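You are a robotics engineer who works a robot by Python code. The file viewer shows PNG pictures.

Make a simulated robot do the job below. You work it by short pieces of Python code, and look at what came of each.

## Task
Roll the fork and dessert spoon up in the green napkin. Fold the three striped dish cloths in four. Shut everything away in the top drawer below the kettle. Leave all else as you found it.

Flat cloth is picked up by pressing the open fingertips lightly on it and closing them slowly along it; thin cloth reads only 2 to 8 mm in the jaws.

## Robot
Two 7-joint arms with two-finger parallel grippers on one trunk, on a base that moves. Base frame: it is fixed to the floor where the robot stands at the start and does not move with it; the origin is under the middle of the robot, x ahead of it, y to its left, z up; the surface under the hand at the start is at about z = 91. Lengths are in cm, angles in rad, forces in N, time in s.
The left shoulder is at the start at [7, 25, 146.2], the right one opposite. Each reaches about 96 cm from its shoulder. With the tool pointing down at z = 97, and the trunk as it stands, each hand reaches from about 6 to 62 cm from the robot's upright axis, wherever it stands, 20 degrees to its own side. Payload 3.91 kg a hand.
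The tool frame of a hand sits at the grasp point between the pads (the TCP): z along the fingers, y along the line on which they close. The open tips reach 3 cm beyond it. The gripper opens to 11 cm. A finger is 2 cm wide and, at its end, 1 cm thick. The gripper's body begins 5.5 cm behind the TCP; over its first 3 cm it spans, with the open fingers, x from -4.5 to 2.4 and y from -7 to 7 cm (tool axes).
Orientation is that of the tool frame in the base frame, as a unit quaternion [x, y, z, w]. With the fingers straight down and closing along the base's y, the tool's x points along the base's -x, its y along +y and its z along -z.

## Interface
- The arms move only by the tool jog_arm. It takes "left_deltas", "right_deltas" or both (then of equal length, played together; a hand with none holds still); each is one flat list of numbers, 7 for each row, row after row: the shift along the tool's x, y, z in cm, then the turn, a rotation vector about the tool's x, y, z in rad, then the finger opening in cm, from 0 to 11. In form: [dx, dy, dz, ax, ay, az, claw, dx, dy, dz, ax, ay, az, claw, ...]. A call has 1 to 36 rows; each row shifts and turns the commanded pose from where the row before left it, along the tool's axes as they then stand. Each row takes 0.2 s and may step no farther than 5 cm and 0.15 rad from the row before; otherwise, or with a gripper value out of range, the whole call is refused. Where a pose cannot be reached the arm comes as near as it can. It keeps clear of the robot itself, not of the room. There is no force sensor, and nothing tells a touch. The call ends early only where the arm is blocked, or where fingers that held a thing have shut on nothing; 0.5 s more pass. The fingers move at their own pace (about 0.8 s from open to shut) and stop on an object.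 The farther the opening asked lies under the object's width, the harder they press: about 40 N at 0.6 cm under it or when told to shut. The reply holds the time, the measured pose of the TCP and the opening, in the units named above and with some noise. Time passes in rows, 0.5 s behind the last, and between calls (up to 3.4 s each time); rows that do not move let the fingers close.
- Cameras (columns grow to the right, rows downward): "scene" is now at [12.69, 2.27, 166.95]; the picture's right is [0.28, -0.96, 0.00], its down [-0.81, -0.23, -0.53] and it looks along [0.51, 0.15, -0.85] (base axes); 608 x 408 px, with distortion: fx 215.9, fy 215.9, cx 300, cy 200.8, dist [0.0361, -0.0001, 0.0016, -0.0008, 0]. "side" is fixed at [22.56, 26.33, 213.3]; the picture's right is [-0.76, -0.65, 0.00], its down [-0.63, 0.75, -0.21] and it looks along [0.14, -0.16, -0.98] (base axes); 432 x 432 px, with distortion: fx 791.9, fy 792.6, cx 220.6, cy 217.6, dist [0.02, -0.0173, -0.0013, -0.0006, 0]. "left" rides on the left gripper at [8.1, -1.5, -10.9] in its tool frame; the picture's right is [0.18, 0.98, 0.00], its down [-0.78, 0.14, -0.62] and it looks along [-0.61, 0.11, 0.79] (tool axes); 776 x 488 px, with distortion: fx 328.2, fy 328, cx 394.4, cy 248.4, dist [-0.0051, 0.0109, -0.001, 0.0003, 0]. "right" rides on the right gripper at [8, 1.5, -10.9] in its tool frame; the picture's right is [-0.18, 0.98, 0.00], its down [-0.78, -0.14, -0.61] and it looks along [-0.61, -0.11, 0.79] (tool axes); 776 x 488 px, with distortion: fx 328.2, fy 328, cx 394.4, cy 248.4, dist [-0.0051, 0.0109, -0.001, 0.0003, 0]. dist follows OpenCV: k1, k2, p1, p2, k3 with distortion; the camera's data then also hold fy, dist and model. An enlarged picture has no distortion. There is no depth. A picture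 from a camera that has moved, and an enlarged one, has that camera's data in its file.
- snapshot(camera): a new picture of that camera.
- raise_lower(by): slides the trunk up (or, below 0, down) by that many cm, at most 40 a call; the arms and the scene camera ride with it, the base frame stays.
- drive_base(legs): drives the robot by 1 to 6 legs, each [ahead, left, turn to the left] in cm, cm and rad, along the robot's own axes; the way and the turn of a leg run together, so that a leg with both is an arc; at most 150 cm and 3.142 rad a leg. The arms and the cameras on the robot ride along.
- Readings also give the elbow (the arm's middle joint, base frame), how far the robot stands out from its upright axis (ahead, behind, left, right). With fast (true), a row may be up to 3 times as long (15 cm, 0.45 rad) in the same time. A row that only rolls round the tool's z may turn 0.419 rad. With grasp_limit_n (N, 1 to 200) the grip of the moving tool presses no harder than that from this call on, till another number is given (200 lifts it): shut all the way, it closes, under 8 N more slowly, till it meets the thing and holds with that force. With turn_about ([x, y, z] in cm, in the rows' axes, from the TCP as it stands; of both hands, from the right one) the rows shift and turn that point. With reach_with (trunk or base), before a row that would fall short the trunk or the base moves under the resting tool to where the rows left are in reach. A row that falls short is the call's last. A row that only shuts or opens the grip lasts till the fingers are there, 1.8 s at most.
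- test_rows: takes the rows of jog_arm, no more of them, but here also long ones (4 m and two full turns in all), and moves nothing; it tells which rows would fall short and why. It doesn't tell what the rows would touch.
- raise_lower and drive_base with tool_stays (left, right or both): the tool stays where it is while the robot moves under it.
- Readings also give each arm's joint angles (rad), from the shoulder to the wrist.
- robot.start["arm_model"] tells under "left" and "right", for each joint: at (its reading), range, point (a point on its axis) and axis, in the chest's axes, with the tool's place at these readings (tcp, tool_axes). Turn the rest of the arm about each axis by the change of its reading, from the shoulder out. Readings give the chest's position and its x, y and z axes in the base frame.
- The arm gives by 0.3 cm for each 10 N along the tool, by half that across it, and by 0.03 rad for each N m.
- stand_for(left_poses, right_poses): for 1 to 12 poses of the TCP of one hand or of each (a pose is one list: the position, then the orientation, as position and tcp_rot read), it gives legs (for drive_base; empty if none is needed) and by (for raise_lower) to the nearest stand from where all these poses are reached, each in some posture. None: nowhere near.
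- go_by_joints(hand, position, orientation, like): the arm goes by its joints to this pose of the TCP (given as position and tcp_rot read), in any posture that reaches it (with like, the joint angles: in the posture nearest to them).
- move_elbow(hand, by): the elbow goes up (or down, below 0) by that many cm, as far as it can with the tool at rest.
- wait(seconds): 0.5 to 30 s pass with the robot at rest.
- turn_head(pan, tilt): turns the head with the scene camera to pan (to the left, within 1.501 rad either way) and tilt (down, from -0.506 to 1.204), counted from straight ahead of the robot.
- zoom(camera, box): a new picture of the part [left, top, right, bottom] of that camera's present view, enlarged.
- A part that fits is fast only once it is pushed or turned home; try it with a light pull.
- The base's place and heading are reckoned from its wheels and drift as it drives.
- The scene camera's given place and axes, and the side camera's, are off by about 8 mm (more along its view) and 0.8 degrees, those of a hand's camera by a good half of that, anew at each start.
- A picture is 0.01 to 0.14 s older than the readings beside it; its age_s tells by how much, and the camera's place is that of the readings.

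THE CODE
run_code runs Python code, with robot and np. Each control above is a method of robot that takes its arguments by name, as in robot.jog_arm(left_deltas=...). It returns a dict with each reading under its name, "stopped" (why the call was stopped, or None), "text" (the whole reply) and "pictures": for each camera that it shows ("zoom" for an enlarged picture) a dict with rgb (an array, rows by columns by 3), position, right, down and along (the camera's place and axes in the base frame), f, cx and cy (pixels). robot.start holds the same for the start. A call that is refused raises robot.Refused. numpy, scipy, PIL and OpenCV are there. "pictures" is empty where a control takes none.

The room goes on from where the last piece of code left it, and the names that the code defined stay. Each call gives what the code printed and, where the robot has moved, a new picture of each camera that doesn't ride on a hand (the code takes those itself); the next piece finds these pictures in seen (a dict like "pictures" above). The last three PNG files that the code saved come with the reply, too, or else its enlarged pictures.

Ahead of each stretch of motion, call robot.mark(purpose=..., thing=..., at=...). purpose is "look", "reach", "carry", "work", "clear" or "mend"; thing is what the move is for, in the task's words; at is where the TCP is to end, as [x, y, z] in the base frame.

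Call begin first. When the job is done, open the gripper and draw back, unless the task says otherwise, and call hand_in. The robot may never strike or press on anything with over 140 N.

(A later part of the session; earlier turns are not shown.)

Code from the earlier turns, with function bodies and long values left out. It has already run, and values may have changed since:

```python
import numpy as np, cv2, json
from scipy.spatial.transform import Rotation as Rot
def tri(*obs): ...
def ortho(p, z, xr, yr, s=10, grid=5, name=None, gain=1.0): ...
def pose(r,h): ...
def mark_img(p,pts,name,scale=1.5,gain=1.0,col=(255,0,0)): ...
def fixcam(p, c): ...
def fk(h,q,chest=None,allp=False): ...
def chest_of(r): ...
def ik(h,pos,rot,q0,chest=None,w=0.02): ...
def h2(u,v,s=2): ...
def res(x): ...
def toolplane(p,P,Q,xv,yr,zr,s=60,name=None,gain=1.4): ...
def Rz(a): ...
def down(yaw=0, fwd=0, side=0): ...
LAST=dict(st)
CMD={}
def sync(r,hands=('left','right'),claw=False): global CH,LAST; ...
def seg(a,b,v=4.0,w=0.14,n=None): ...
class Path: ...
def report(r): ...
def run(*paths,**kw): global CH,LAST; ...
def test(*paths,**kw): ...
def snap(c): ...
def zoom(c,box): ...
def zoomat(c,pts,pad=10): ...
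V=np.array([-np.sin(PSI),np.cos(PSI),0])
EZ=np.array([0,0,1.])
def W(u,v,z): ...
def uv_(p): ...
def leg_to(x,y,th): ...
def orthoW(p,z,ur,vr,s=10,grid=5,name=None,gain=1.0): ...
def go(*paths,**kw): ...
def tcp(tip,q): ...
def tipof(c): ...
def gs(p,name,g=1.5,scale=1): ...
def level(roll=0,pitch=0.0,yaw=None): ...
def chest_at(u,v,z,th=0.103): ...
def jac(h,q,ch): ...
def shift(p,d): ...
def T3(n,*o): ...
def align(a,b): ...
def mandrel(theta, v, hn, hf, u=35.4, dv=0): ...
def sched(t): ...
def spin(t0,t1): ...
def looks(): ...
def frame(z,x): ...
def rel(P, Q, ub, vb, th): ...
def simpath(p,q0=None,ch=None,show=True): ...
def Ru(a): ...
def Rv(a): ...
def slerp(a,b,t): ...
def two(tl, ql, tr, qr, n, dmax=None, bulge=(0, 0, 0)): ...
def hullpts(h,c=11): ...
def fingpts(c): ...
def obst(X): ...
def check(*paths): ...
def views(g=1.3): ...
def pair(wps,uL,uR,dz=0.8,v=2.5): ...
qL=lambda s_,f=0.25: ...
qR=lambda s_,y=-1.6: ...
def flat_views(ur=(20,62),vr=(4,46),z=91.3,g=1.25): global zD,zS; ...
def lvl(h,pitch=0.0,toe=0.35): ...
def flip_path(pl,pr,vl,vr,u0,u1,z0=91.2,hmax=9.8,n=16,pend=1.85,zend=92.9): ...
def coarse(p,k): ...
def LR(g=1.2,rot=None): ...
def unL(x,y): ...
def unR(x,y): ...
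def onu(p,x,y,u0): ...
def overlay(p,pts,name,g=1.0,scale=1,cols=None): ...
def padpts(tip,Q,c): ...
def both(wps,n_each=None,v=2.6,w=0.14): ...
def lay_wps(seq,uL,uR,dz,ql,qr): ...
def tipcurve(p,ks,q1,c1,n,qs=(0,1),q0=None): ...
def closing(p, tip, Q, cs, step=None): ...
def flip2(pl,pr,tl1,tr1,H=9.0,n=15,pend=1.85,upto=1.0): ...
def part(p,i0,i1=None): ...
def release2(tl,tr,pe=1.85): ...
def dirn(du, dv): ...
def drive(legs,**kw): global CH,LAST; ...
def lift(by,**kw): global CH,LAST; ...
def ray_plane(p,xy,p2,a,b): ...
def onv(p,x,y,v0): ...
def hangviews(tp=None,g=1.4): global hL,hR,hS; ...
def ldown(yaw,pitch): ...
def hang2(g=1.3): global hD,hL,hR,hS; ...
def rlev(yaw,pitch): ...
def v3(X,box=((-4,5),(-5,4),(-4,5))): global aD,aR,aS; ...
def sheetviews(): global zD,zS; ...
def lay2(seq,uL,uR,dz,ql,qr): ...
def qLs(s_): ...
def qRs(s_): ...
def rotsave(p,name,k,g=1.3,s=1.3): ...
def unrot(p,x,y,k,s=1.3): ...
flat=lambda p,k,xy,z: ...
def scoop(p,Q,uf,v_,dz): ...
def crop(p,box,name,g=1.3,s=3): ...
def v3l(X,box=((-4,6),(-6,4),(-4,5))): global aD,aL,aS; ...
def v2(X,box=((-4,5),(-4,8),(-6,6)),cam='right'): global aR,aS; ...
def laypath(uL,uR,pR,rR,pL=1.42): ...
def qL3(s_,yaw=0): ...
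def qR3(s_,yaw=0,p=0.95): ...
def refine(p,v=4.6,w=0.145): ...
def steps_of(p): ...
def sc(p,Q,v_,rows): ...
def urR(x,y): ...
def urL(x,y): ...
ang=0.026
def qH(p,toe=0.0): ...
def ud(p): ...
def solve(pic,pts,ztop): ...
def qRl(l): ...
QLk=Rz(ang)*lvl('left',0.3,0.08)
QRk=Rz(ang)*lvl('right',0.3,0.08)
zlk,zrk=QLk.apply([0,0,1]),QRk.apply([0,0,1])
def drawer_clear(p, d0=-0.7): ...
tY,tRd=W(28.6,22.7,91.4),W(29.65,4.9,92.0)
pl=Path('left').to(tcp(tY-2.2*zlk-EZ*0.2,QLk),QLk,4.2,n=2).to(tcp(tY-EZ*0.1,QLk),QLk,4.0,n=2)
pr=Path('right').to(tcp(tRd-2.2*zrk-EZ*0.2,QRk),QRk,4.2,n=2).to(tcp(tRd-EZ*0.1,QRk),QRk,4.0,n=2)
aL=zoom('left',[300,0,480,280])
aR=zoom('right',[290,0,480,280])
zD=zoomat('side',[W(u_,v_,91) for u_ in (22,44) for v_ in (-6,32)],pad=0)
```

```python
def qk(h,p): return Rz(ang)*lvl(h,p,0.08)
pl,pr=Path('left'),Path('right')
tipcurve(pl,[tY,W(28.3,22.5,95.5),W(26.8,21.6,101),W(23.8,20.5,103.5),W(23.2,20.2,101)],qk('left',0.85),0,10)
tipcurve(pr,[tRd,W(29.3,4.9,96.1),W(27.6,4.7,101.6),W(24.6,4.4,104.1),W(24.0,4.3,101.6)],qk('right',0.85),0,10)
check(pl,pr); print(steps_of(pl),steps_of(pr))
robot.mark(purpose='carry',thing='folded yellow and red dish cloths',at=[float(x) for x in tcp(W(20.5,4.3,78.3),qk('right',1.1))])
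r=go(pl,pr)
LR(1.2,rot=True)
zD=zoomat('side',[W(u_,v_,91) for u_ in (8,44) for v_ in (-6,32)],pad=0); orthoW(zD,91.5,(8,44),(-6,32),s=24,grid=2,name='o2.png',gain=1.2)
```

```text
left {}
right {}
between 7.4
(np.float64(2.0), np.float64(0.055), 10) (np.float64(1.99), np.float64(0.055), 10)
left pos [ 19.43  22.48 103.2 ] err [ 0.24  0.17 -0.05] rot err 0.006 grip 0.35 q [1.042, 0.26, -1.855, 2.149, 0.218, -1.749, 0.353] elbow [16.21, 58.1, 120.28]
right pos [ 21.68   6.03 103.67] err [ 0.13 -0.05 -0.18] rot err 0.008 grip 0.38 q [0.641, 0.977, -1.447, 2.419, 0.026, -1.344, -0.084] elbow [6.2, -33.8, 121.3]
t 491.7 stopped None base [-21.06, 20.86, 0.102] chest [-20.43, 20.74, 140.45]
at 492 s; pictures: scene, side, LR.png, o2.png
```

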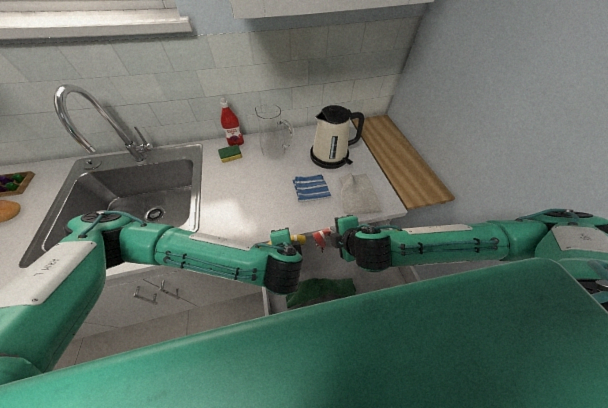

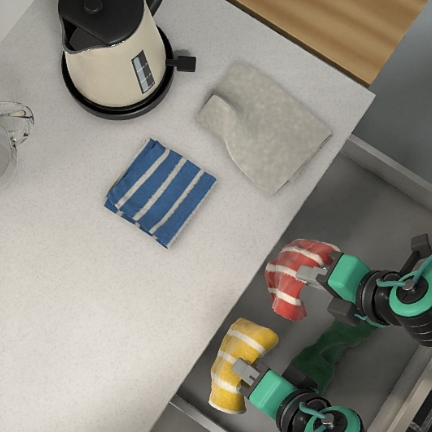

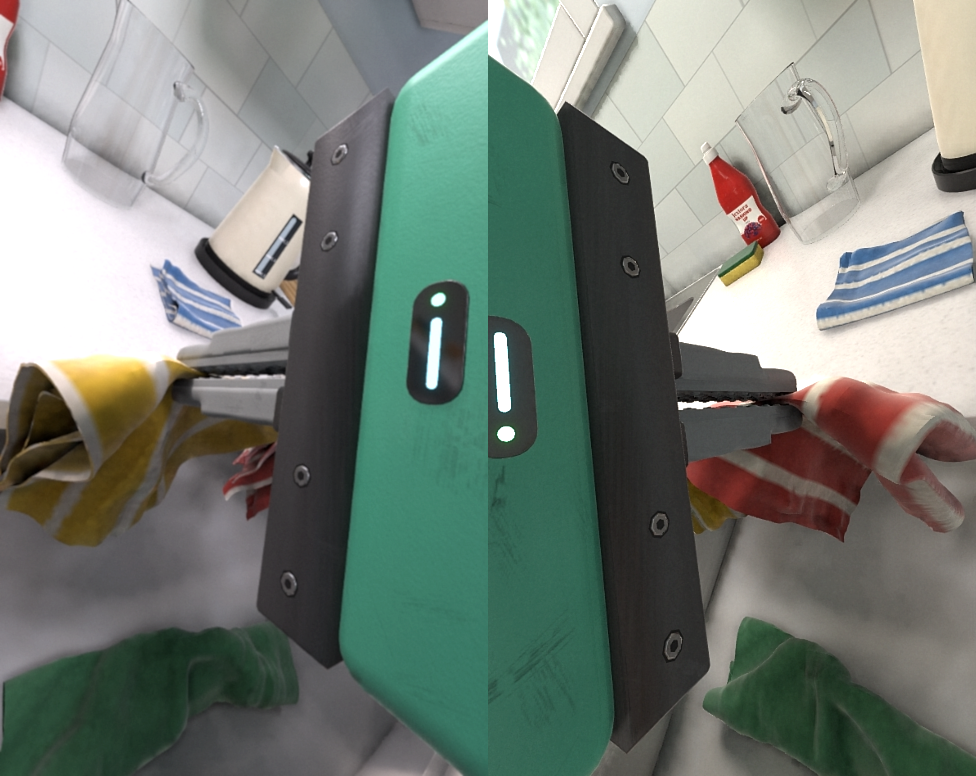

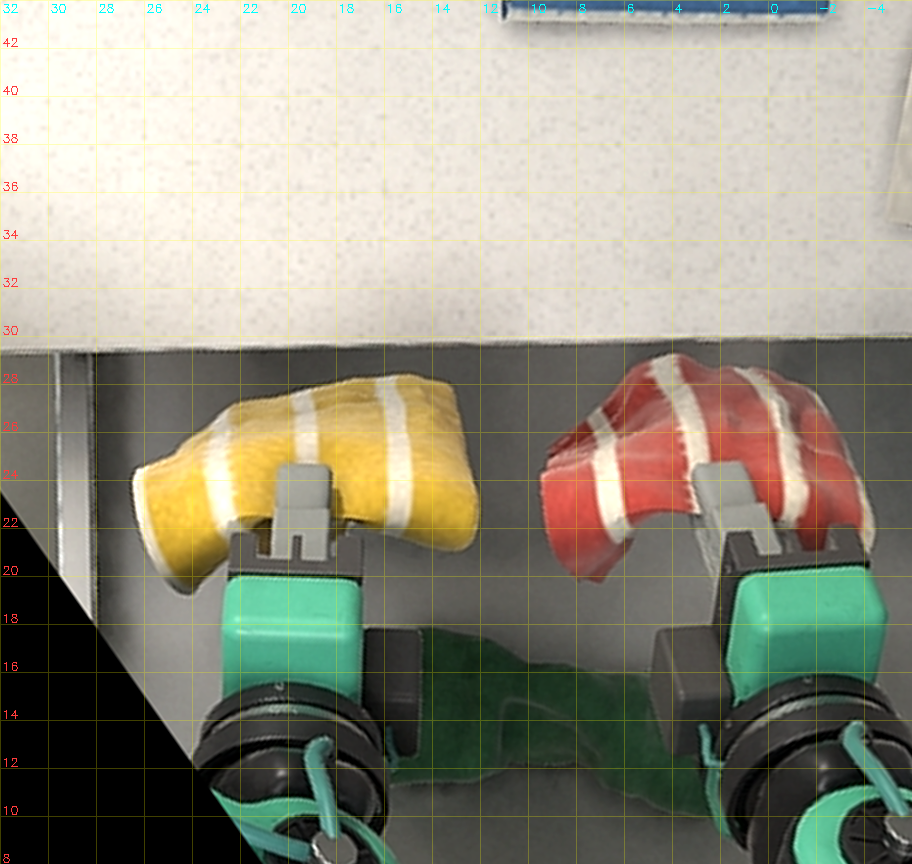

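```python
def laydown(h,v_,du,dz,seq_):
    p=Path(h)
    for u_,z_,pit in seq_: p.to(tcp(W(u_+du,v_,z_+dz),qk(h,pit)),qk(h,pit),0,v=3.0,w=0.12)
    return p
s1=[(23.6,99.0,0.97),(24.3,96.5,1.08),(25.2,94.0,1.17),(26.1,91.5,1.2),(26.8,89.2,1.2),(26.9,87.2,1.18),(26.2,85.3,1.15)]
s2=[(25.0,83.4,1.12),(23.7,81.6,1.1),(22.4,80.0,1.1),(21.3,78.8,1.1),(20.5,78.0,1.1)]
pl=laydown('left',20.2,-0.6,0,s1+s2); pr=laydown('right',4.3,0.3,0.4,s1+s2)
check(pl,pr); print(drawer_clear(pl),drawer_clear(pr)); test(pl,pr)
pl=laydown('left',20.2,-0.6,0,s1); pr=laydown('right',4.3,0.3,0.4,s1)
r=go(pl,pr)
LR(1.5,rot=True)
zD=zoomat('side',[W(u_,v_,80) for u_ in (8,36) for v_ in (-6,32)],pad=0); orthoW(zD,80,(8,36),(-6,32),s=24,grid=2,name='o2.png',gain=1.5)
hS=zoomat('scene',[W(u_,v_,z_) for u_ in(10,36) for v_ in(-8,30) for z_ in(76,90)],pad=2); gs(hS,'a.png',1.6,2)
```

```text
left {'counter': 3.7}
right {'counter': 3.1, 'bag': 6.7}
between 7.4
2.2 8.4
every row is in reach
left pos [22.57 22.89 87.97] err [ 0.24  0.26 -0.06] rot err 0.008 grip 0.35 q [0.897, 0.29, -1.824, 1.768, 0.38, -1.319, 0.213] elbow [12.6, 58.91, 115.79]
right pos [24.87  6.37 88.2 ] err [ 0.08 -0.04 -0.23] rot err 0.005 grip 0.38 q [0.623, 0.84, -1.48, 1.984, 0.311, -1.084, -0.208] elbow [7.9, -30.01, 117.61]
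t 496.0 stopped None base [-21.06, 20.86, 0.102] chest [-20.38, 20.75, 140.38]
at 497 s; pictures: scene, side, LR.png, o2.png, a.png
```

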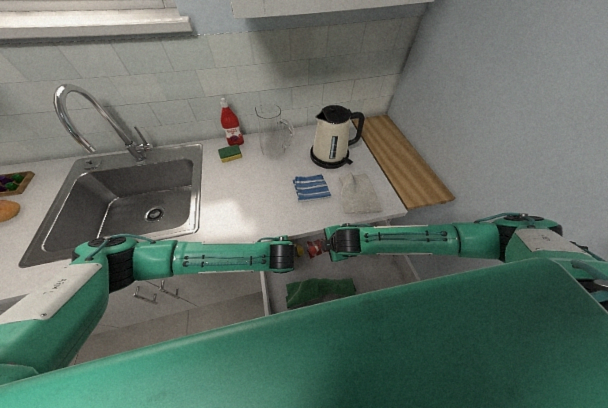

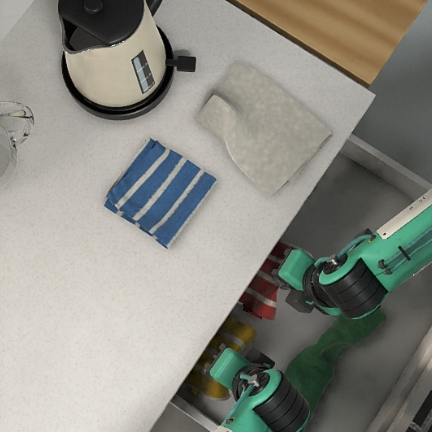

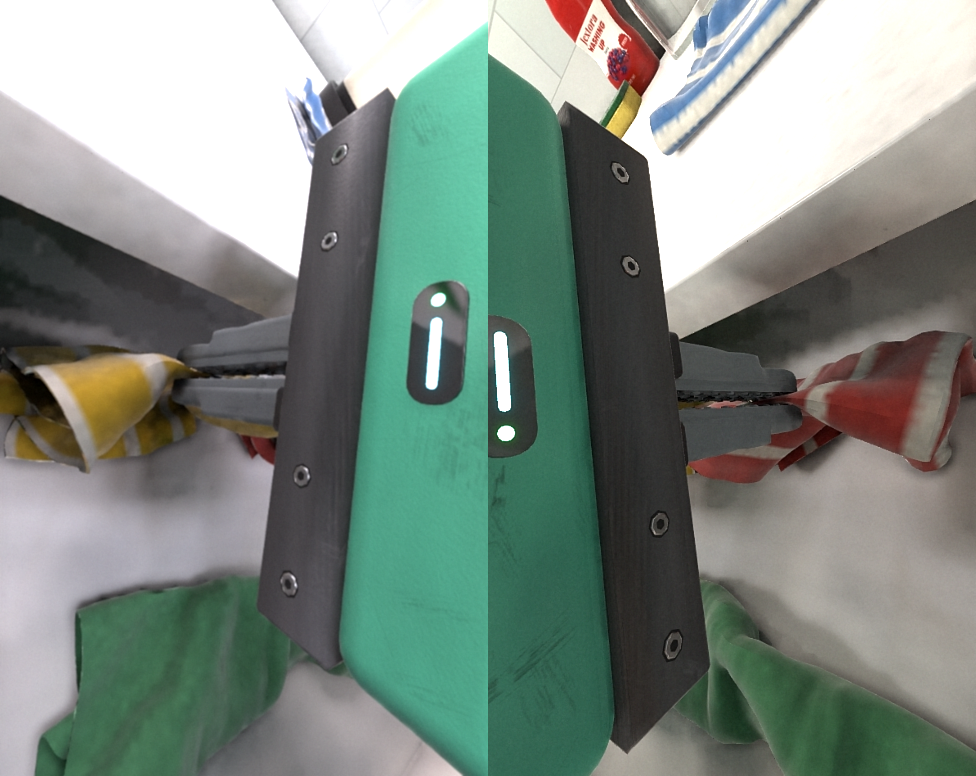

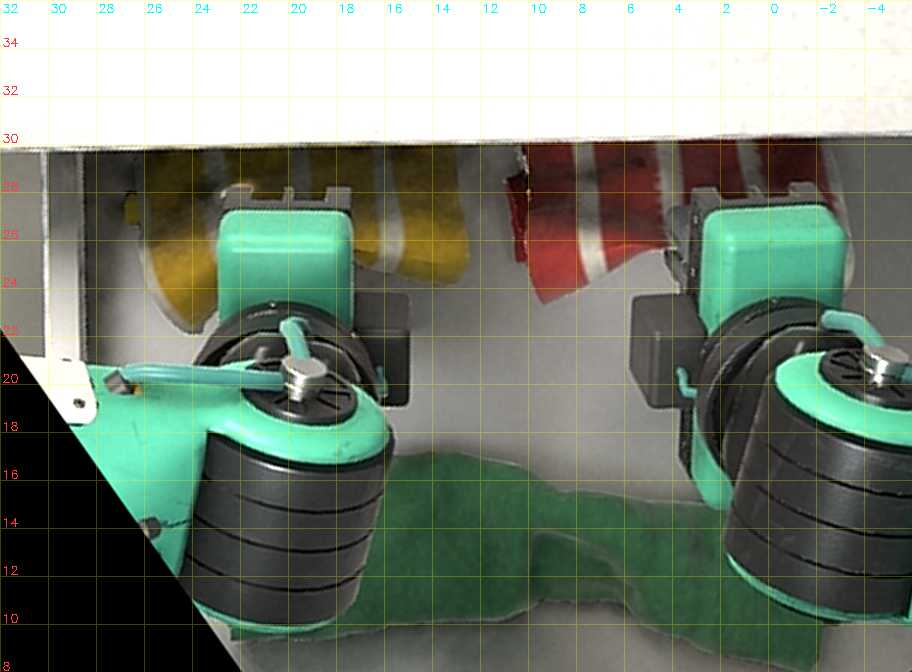

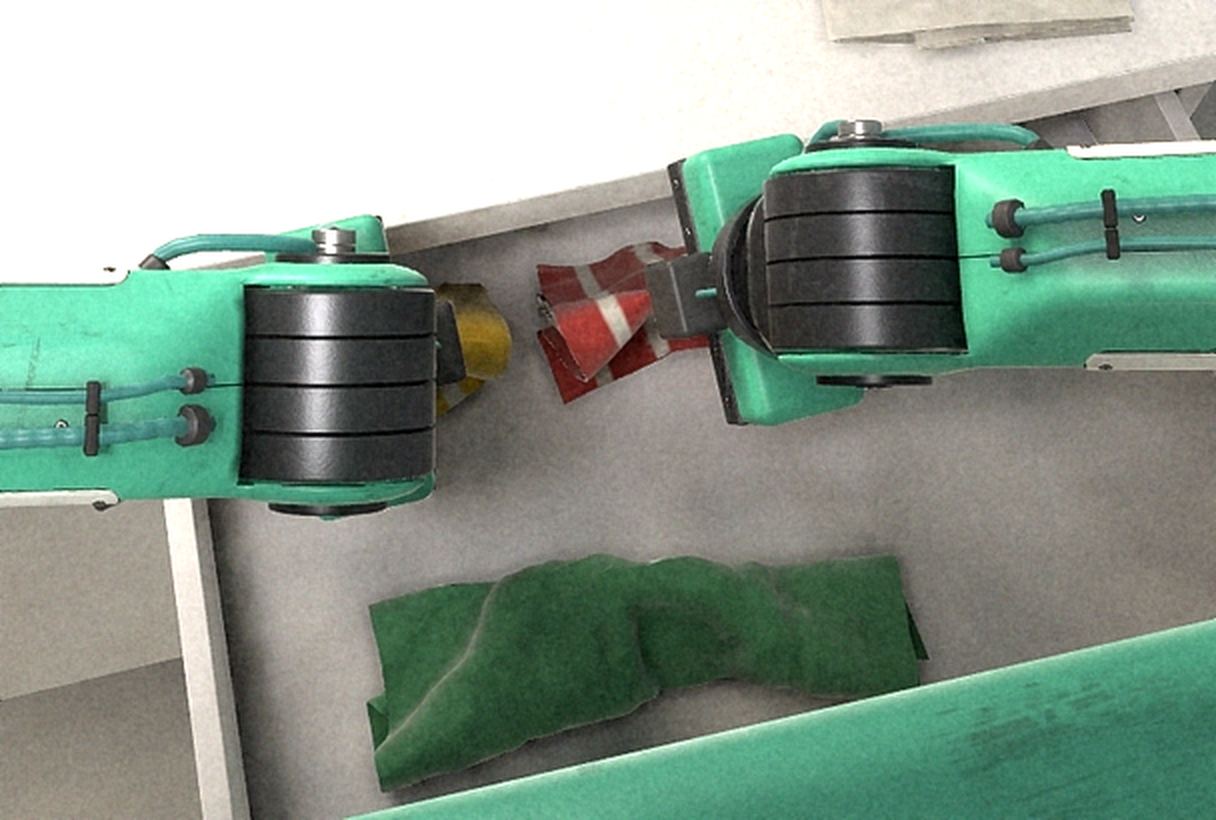

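```python
aS=zoomat('scene',[W(u_,v_,z_) for u_ in(21,34) for v_ in(-2,18) for z_ in(76,86)],pad=0); gs(aS,'a.png',2.2,2)
aL=zoom('left',[230,0,480,220]); aR=zoom('right',[280,0,520,290])
rotsave(aL,'b.png',1,1.7,1.5); rotsave(aR,'c.png',-1,2.2,1.5)
```

```text
at 497 s; pictures: a.png, b.png, c.png
```

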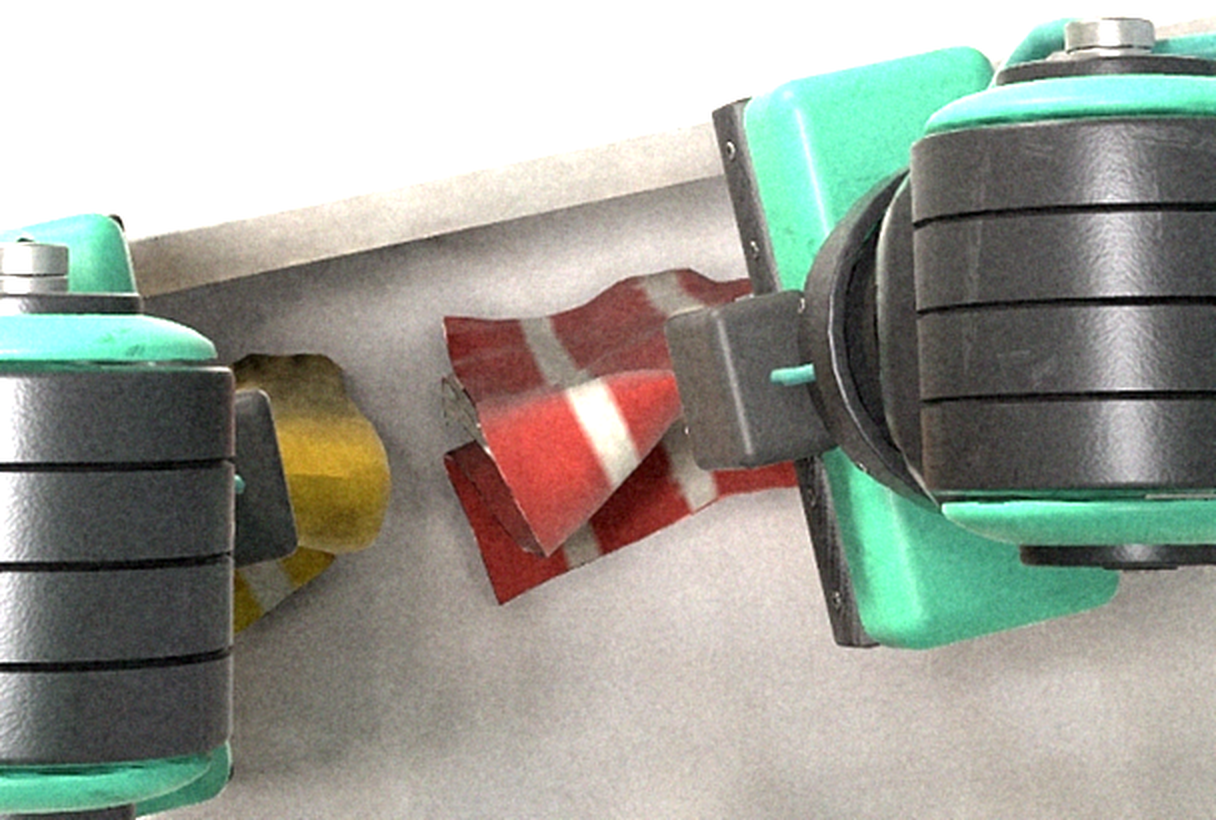

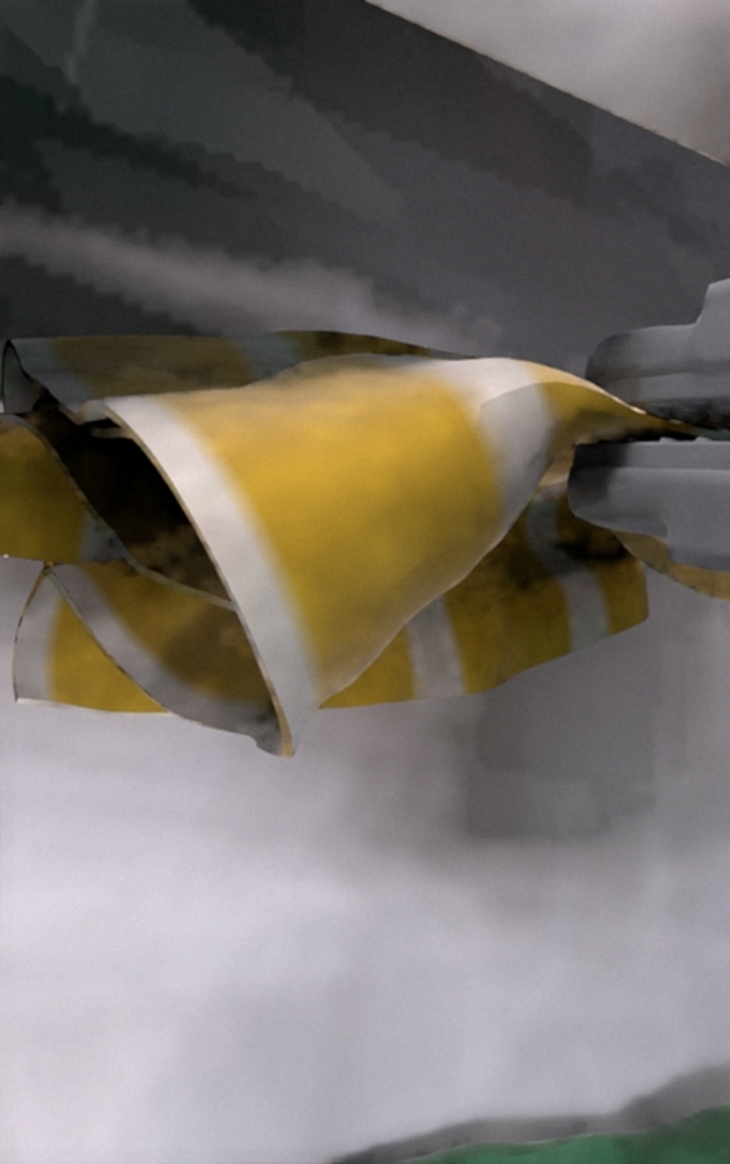

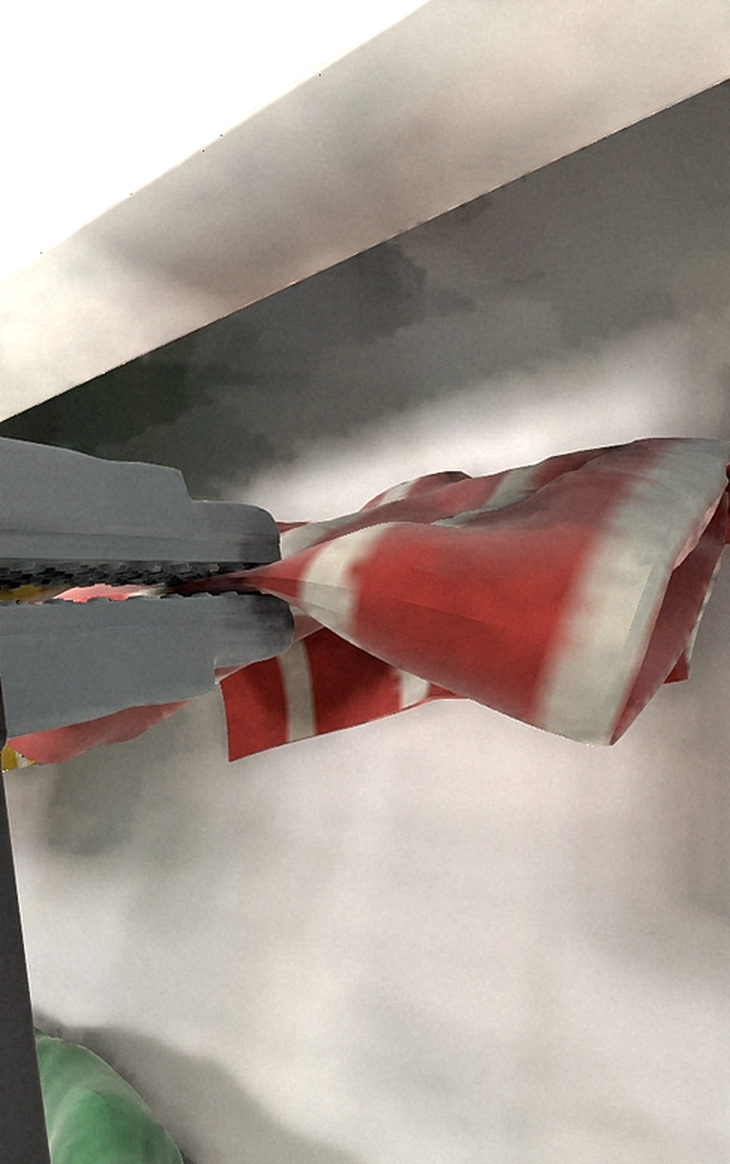

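```python
s0=[(26.3,87.0,1.15),(26.6,88.8,1.12),(27.2,90.0,1.1),(28.0,90.0,1.1)]
pl=laydown('left',20.2,-0.6,0,s0); pr=laydown('right',4.3,0.6,0.4,s0)
check(pl,pr)
robot.mark(purpose='mend',thing='folded yellow and red dish cloths, free the splayed edges',at=[float(x) for x in pr.end[0]])
r=go(pl,pr)
aS=zoomat('scene',[W(u_,v_,z_) for u_ in(21,34) for v_ in(-2,18) for z_ in(76,90)],pad=0); gs(aS,'a.png',2.2,2)
aL=zoom('left',[230,0,480,220]); aR=zoom('right',[280,0,520,290])
rotsave(aL,'b.png',1,1.7,1.2); rotsave(aR,'c.png',-1,2.2,1.2)
```

```text
left {'counter': 6.5}
right {'counter': 6.8, 'bag': 7.2}
between 7.4
left pos [24.21 23.01 92.64] err [ 0.23  0.23 -0.03] rot err 0.010 grip 0.35 q [0.965, 0.302, -1.803, 1.847, 0.398, -1.389, 0.213] elbow [14.09, 59.5, 117.99]
right pos [26.83  6.52 92.86] err [ 0.08 -0.07 -0.21] rot err 0.005 grip 0.38 q [0.677, 0.864, -1.445, 2.059, 0.34, -1.145, -0.225] elbow [8.82, -30.59, 119.2]
t 498.5 stopped None base [-21.06, 20.86, 0.102] chest [-20.39, 20.73, 140.39]
at 499 s; pictures: scene, side, a.png, b.png, c.png
```

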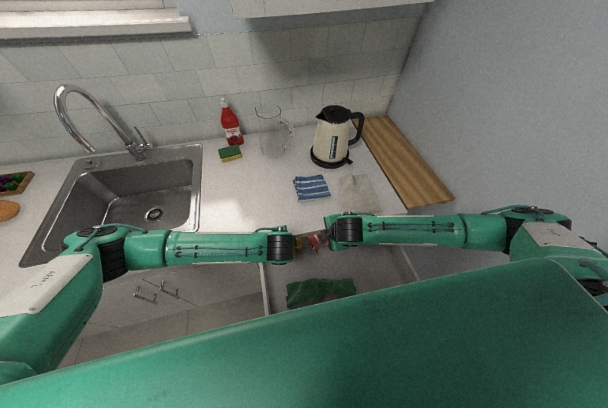

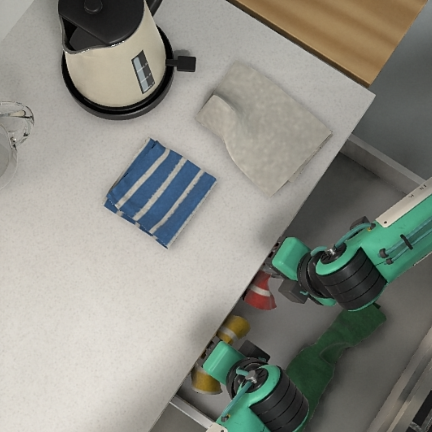

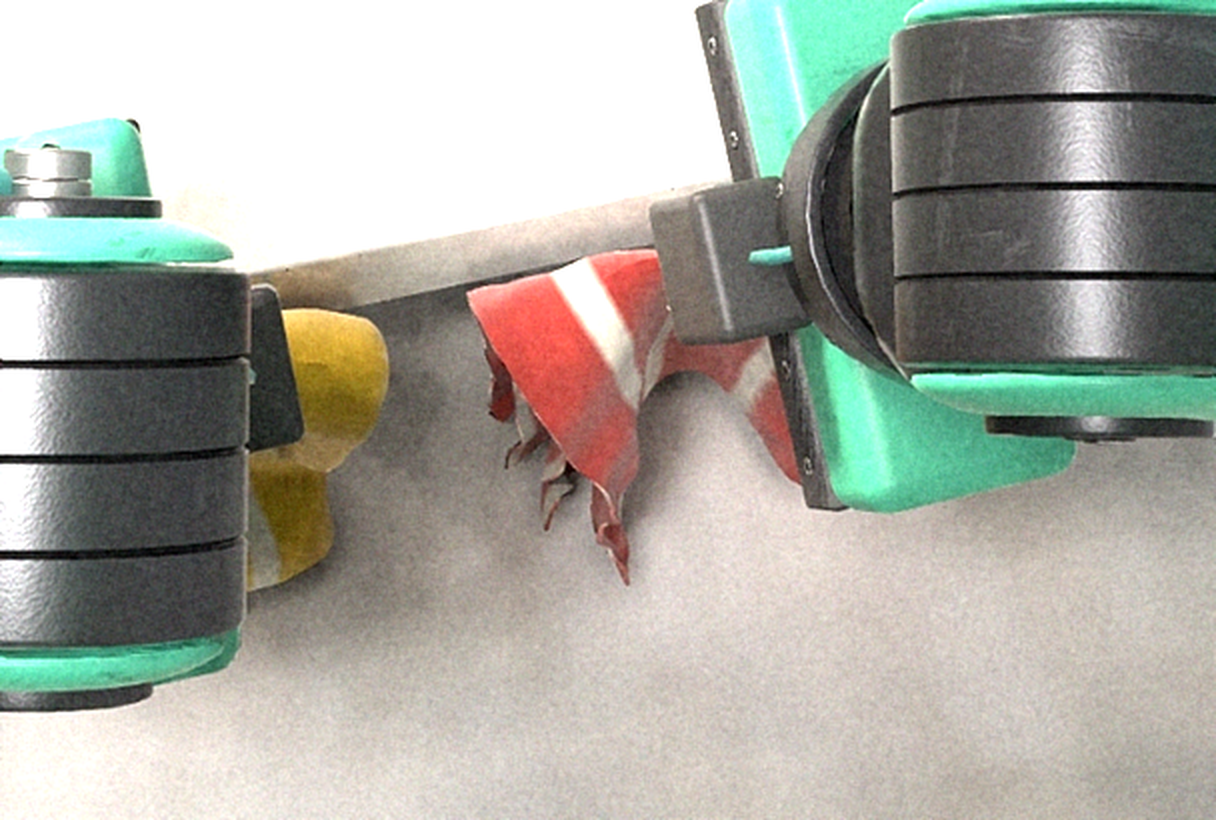

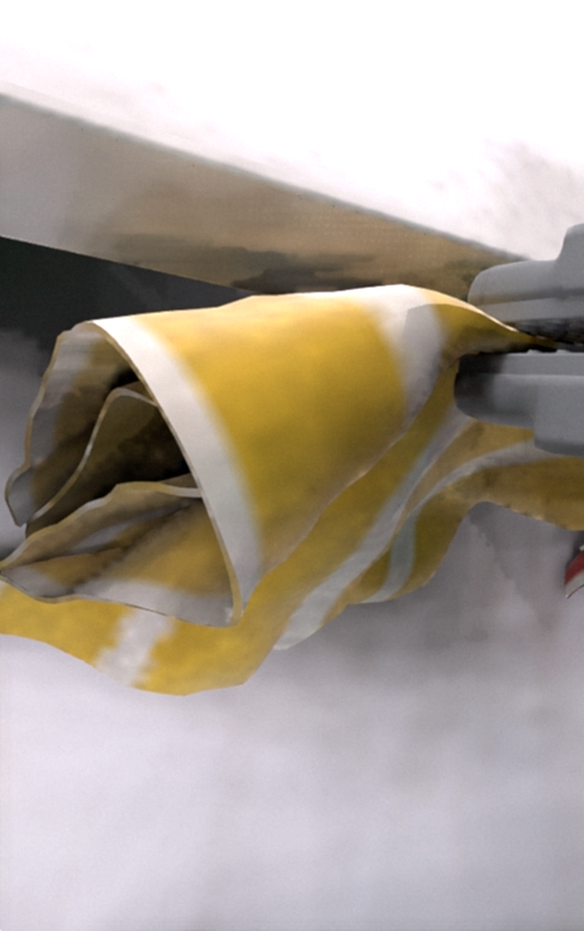

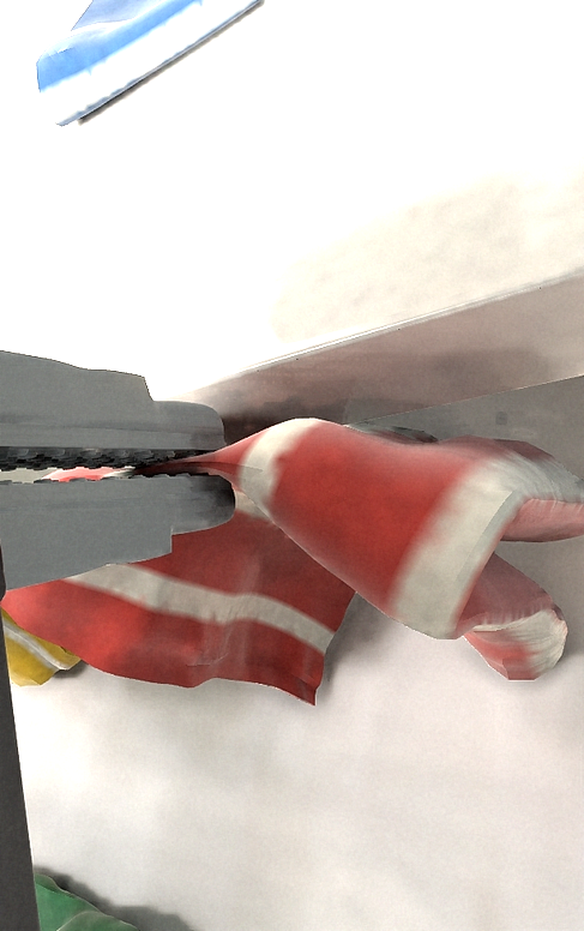

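```python
def qY(p): return Rz(ang+np.pi/2)*lvl('left',p,0.08)
pl=Path('left'); 
tipcurve(pl,[tipof(CMD['left']),W(24,22,91.5),W(22.0,25.5,91)],qY(1.62),0,14)
for u_,v_,z_,p_ in[(22.2,26.3,89.6,1.62),(22.8,25.3,88.4,1.62),(23.5,23.8,87.3,1.6),(23.7,22,86.1,1.55),(23.7,20.2,84.6,1.5),(23.7,18.4,82.9,1.45),(23.7,16.7,81.1,1.4),(23.7,15.2,79.4,1.35),(23.7,14.0,78.0,1.3)]:
    pl.to(tcp(W(u_,v_,z_),qY(p_)),qY(p_),0,n=1)
check(pl); print(drawer_clear(pl)); simpath(pl); test(pl)
# blue's later place: where would the right elbow be?
px=Path('right').to(tcp(W(27,-8.5,90),qk('right',1.55)),qk('right',1.55)).to(tcp(W(17,-8.5,78.3),qk('right',1.3)),qk('right',1.3))
simpath(px)
```

```text
left {'counter': 1.7}
3.9
[ 0.94  0.3  -1.76  1.85  0.42 -1.42  0.29] e0.0 elbow [ 19.  58. 117.] wrist [ 17.  21. 110.]
[ 0.83  0.31 -1.61  1.88  0.48 -1.56  0.61] e0.0 elbow [ 17.  58. 114.] wrist [ 17.  21. 112.]
[ 0.72  0.34 -1.45  1.9   0.54 -1.64  0.93] e0.0 elbow [ 14.  59. 112.] wrist [ 19.  22. 113.]
[ 0.6   0.39 -1.28  1.93  0.59 -1.65  1.23] e0.0 elbow [ 10.  61. 110.] wrist [ 20.  25. 113.]
[ 0.56  0.34 -1.26  1.79  0.57 -1.58  1.28] e0.0 elbow [  9.  59. 108.] wrist [ 22.  24. 109.]
[ 0.59  0.06 -1.38  1.41  0.47 -1.63  1.31] e0.0 elbow [ 11.  48. 107.] wrist [ 22.  13. 103.]
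[ 0.59 -0.08 -1.43  1.17  0.44 -1.62  1.3 ] e0.0 elbow [ 11.  42. 108.] wrist [22.  8. 99.]
left hand would fall short: row 22, 23 (row 22: the arm would meet the other arm; short by 1.7 cm and 0.035 rad; the last pose is in reach with the trunk moved by 10.0 cm; with reach_with the robot looks for a place from which the rows are in reach)
[ 0.72  0.92 -1.44  2.04  0.53 -1.12 -0.32] e0.0 elbow [  6. -33. 121.] wrist [ 21.  -1. 111.]
[ 0.75  0.98 -1.43  2.01  0.72 -1.1  -0.44] e0.0 elbow [  5. -35. 123.] wrist [ 23.  -4. 111.]
[ 0.78  1.02 -1.42  1.96  0.91 -1.11 -0.57] e0.0 elbow [  5. -36. 125.] wrist [ 25.  -7. 112.]
[ 0.81  1.06 -1.41  1.89  1.08 -1.14 -0.7 ] e0.0 elbow [  4. -36. 126.] wrist [ 27. -10. 112.]
[ 0.72  1.08 -1.44  1.93  0.93 -1.04 -0.63] e0.0 elbow [  2. -37. 125.] wrist [ 23. -10. 109.]
[ 0.63  1.09 -1.46  1.94  0.76 -0.95 -0.53] e0.0 elbow [  1. -37. 124.] wrist [ 19. -10. 106.]
[ 0.53  1.09 -1.47  1.94  0.56 -0.87 -0.43] e0.0 elbow [ -1. -37. 123.] wrist [ 15. -10. 103.]
[ 0.42  1.07 -1.46  1.92  0.35 -0.8  -0.31] e0.0 elbow [ -3. -37. 121.] wrist [ 11. -10.  99.]
[ 0.42  1.07 -1.46  1.92  0.35 -0.8  -0.31] e0.0 elbow [ -3. -37. 121.] wrist [ 11. -10.  99.]
at 500 s; pictures: scene, side
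```

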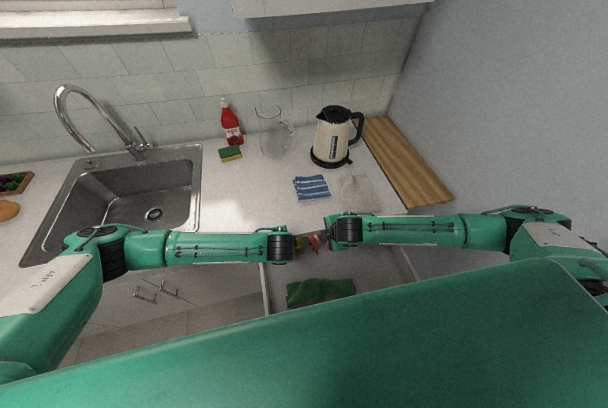

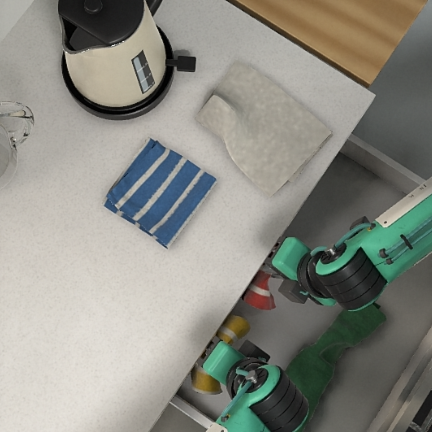

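```python
robot.mark(purpose='carry',thing='folded red dish cloth',at=[float(x) for x in tcp(W(14.8,-11.3,78.3),qk('right',1.1))])
r=robot.move_elbow(hand='right',by=-7); LAST=r; CH=chest_of(r); print(r['stopped'],uv_(r['right_elbow']).round(1),r['right_joint angles'],uv_(r['right_position']).round(2),uv_(CMD['right'][0]).round(2))
sync(r,['right'])
pl=Path('left'); tipcurve(pl,[tipof(CMD['left']),W(24,22,91.5),W(22.0,25.8,90.8)],qY(1.62),0,13)
pr=Path('right'); tipcurve(pr,[tipof(CMD['right']),W(27.2,-3,91.2),W(27.3,-11.3,91.0)],qk('right',1.62),0,10)
check(pl,pr); o=simpath(pr); print(steps_of(pl),steps_of(pr))
if min(x[2][1] for x in o)>-36:
    r=go(pl,pr)
    LR(1.5,rot=True)
    hS=zoomat('scene',[W(u_,v_,z_) for u_ in(10,36) for v_ in(-20,32) for z_ in(76,92)],pad=2); gs(hS,'a.png',1.6,2)
```

```text
None [ -1.5 -28.8 112.1] [0.304, 0.766, -0.983, 2.061, 0.298, -1.241, -0.525] [27.3   4.01 92.9 ] [27.25  4.03 93.07]
left {}
right {'counter': 7.9, 'bag': 4.9}
between 8.8
[ 0.32  0.8  -0.97  2.06  0.39 -1.25 -0.55] e0.0 elbow [ -1. -30. 113.] wrist [ 19.   1. 111.]
[ 0.34  0.86 -0.94  2.06  0.56 -1.28 -0.61] e0.0 elbow [ -1. -32. 115.] wrist [ 21.  -2. 112.]
[ 0.37  0.92 -0.91  2.03  0.72 -1.3  -0.68] e0.0 elbow [ -1. -33. 117.] wrist [ 23.  -5. 113.]
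[ 0.39  0.96 -0.89  1.97  0.87 -1.33 -0.77] e0.0 elbow [ -1. -34. 118.] wrist [ 25.  -8. 113.]
[ 0.42  0.99 -0.88  1.89  1.   -1.37 -0.86] e0.0 elbow [ -1. -35. 119.] wrist [ 27. -11. 113.]
[ 0.44  0.99 -0.87  1.84  1.06 -1.4  -0.91] e0.0 elbow [ -1. -35. 120.] wrist [ 28. -13. 113.]
(np.float64(0.81), np.float64(0.126), 13) (np.float64(1.63), np.float64(0.052), 10)
left pos [19.42 28.1  93.75] err [ 0.22  0.21 -0.04] rot err 0.006 grip 0.34 q [0.562, 0.408, -1.234, 1.934, 0.6, -1.653, 1.307] elbow [2.72, 62.5, 109.1]
right pos [28.4  -8.94 93.89] err [-0.02 -0.06 -0.1 ] rot err 0.005 grip 0.37 q [0.442, 1.007, -0.883, 1.854, 1.072, -1.386, -0.909] elbow [2.59, -35.09, 120.4]
t 505.0 stopped None base [-21.06, 20.86, 0.102] chest [-20.43, 20.73, 140.36]
at 506 s; pictures: scene, side, LR.png, a.png
```

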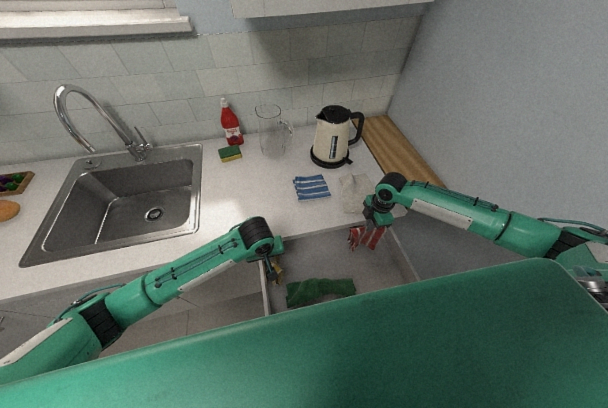

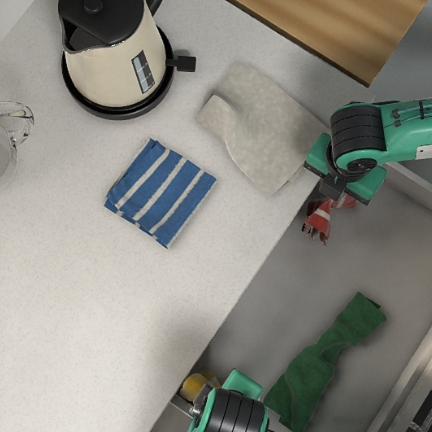

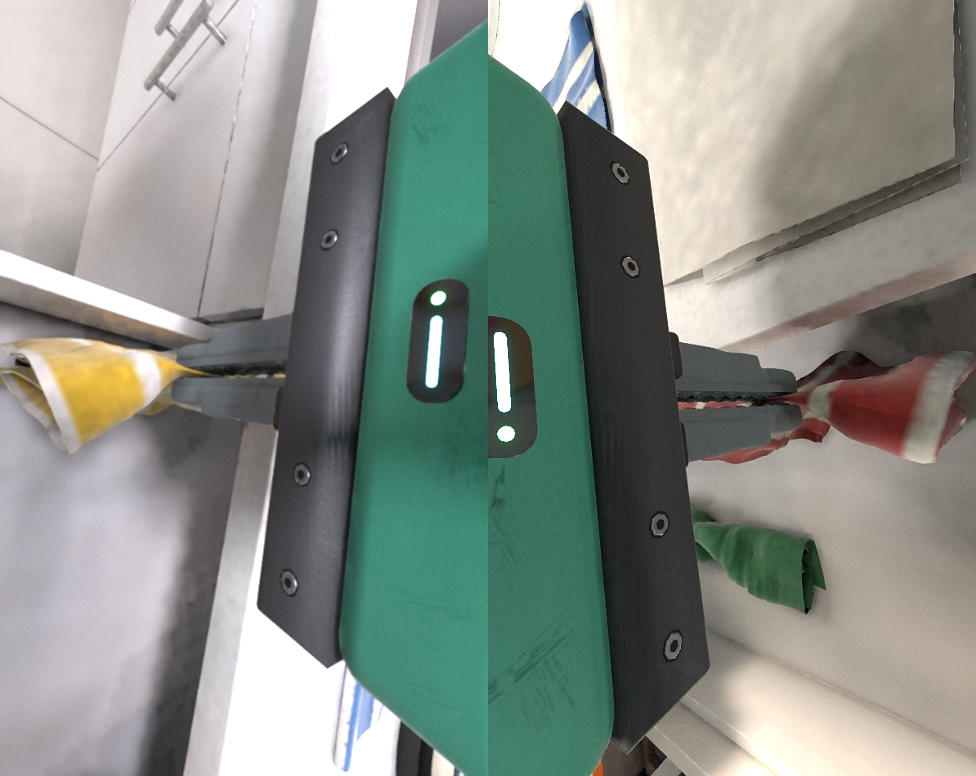

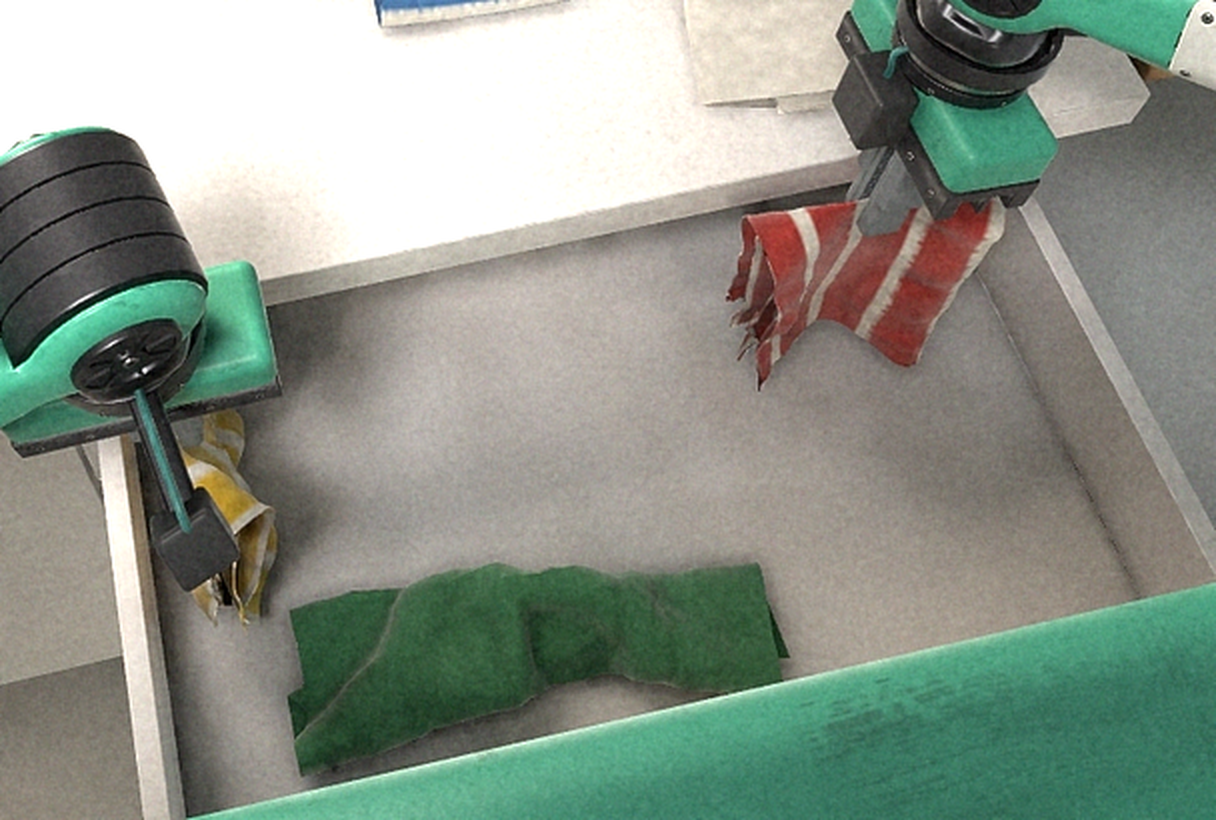

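```python
def pathL(seq_):
    p=Path('left')
    for u_,v_,z_,p_ in seq_: p.to(tcp(W(u_,v_,z_),qY(p_)),qY(p_),0,n=1)
    return p
def pathR(seq_,v_):
    p=Path('right')
    for u_,z_,p_ in seq_: p.to(tcp(W(u_,v_,z_),qk('right',p_)),qk('right',p_),0,n=1)
    return p
pl=pathL([(22.2,25.8,89.8,1.62),(22.5,25.0,89.0,1.62),(23.2,23.6,88.2,1.62),(23.6,22,87.4,1.6),(23.6,20.2,86.3,1.55),(23.6,18.5,84.9,1.5)])
pr=pathR([(27.2,90.2,1.62),(26.2,89.5,1.62),(24.5,88.8,1.62),(22.5,88.1,1.6),(20.5,87.1,1.55),(18.5,85.7,1.5)],-11.5)
check(pl,pr); o=simpath(pr,show=False); print(min(x[2][1] for x in o))
r=go(pl,pr)
LR(1.5,rot=True)
hS=zoomat('scene',[W(u_,v_,z_) for u_ in(10,36) for v_ in(-20,32) for z_ in(76,92)],pad=2); gs(hS,'a.png',1.6,2)
zD=zoomat('side',[W(u_,v_,77) for u_ in (4,32) for v_ in (-24,30)],pad=0); orthoW(zD,77,(4,32),(-24,30),s=22,grid=2,name='o2.png',gain=1.7)
```

```text
left {'counter': 3.2}
right {'counter': 4.9, 'bag': 2.9}
between 18.4
-37.812082002712465
left pos [21.75 20.62 87.82] err [ 0.22  0.2  -0.06] rot err 0.008 grip 0.34 q [0.588, 0.164, -1.33, 1.6, 0.506, -1.646, 1.314] elbow [5.5, 53.29, 107.59]
right pos [19.3  -9.95 88.58] err [-0.03  0.01 -0.1 ] rot err 0.007 grip 0.37 q [0.18, 1.126, -0.922, 2.012, 0.815, -1.087, -0.75] elbow [-3.38, -38.12, 122.3]
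t 507.2 stopped None base [-21.06, 20.86, 0.102] chest [-20.49, 20.61, 140.38]
at 508 s; pictures: scene, side, LR.png, a.png, o2.png
```

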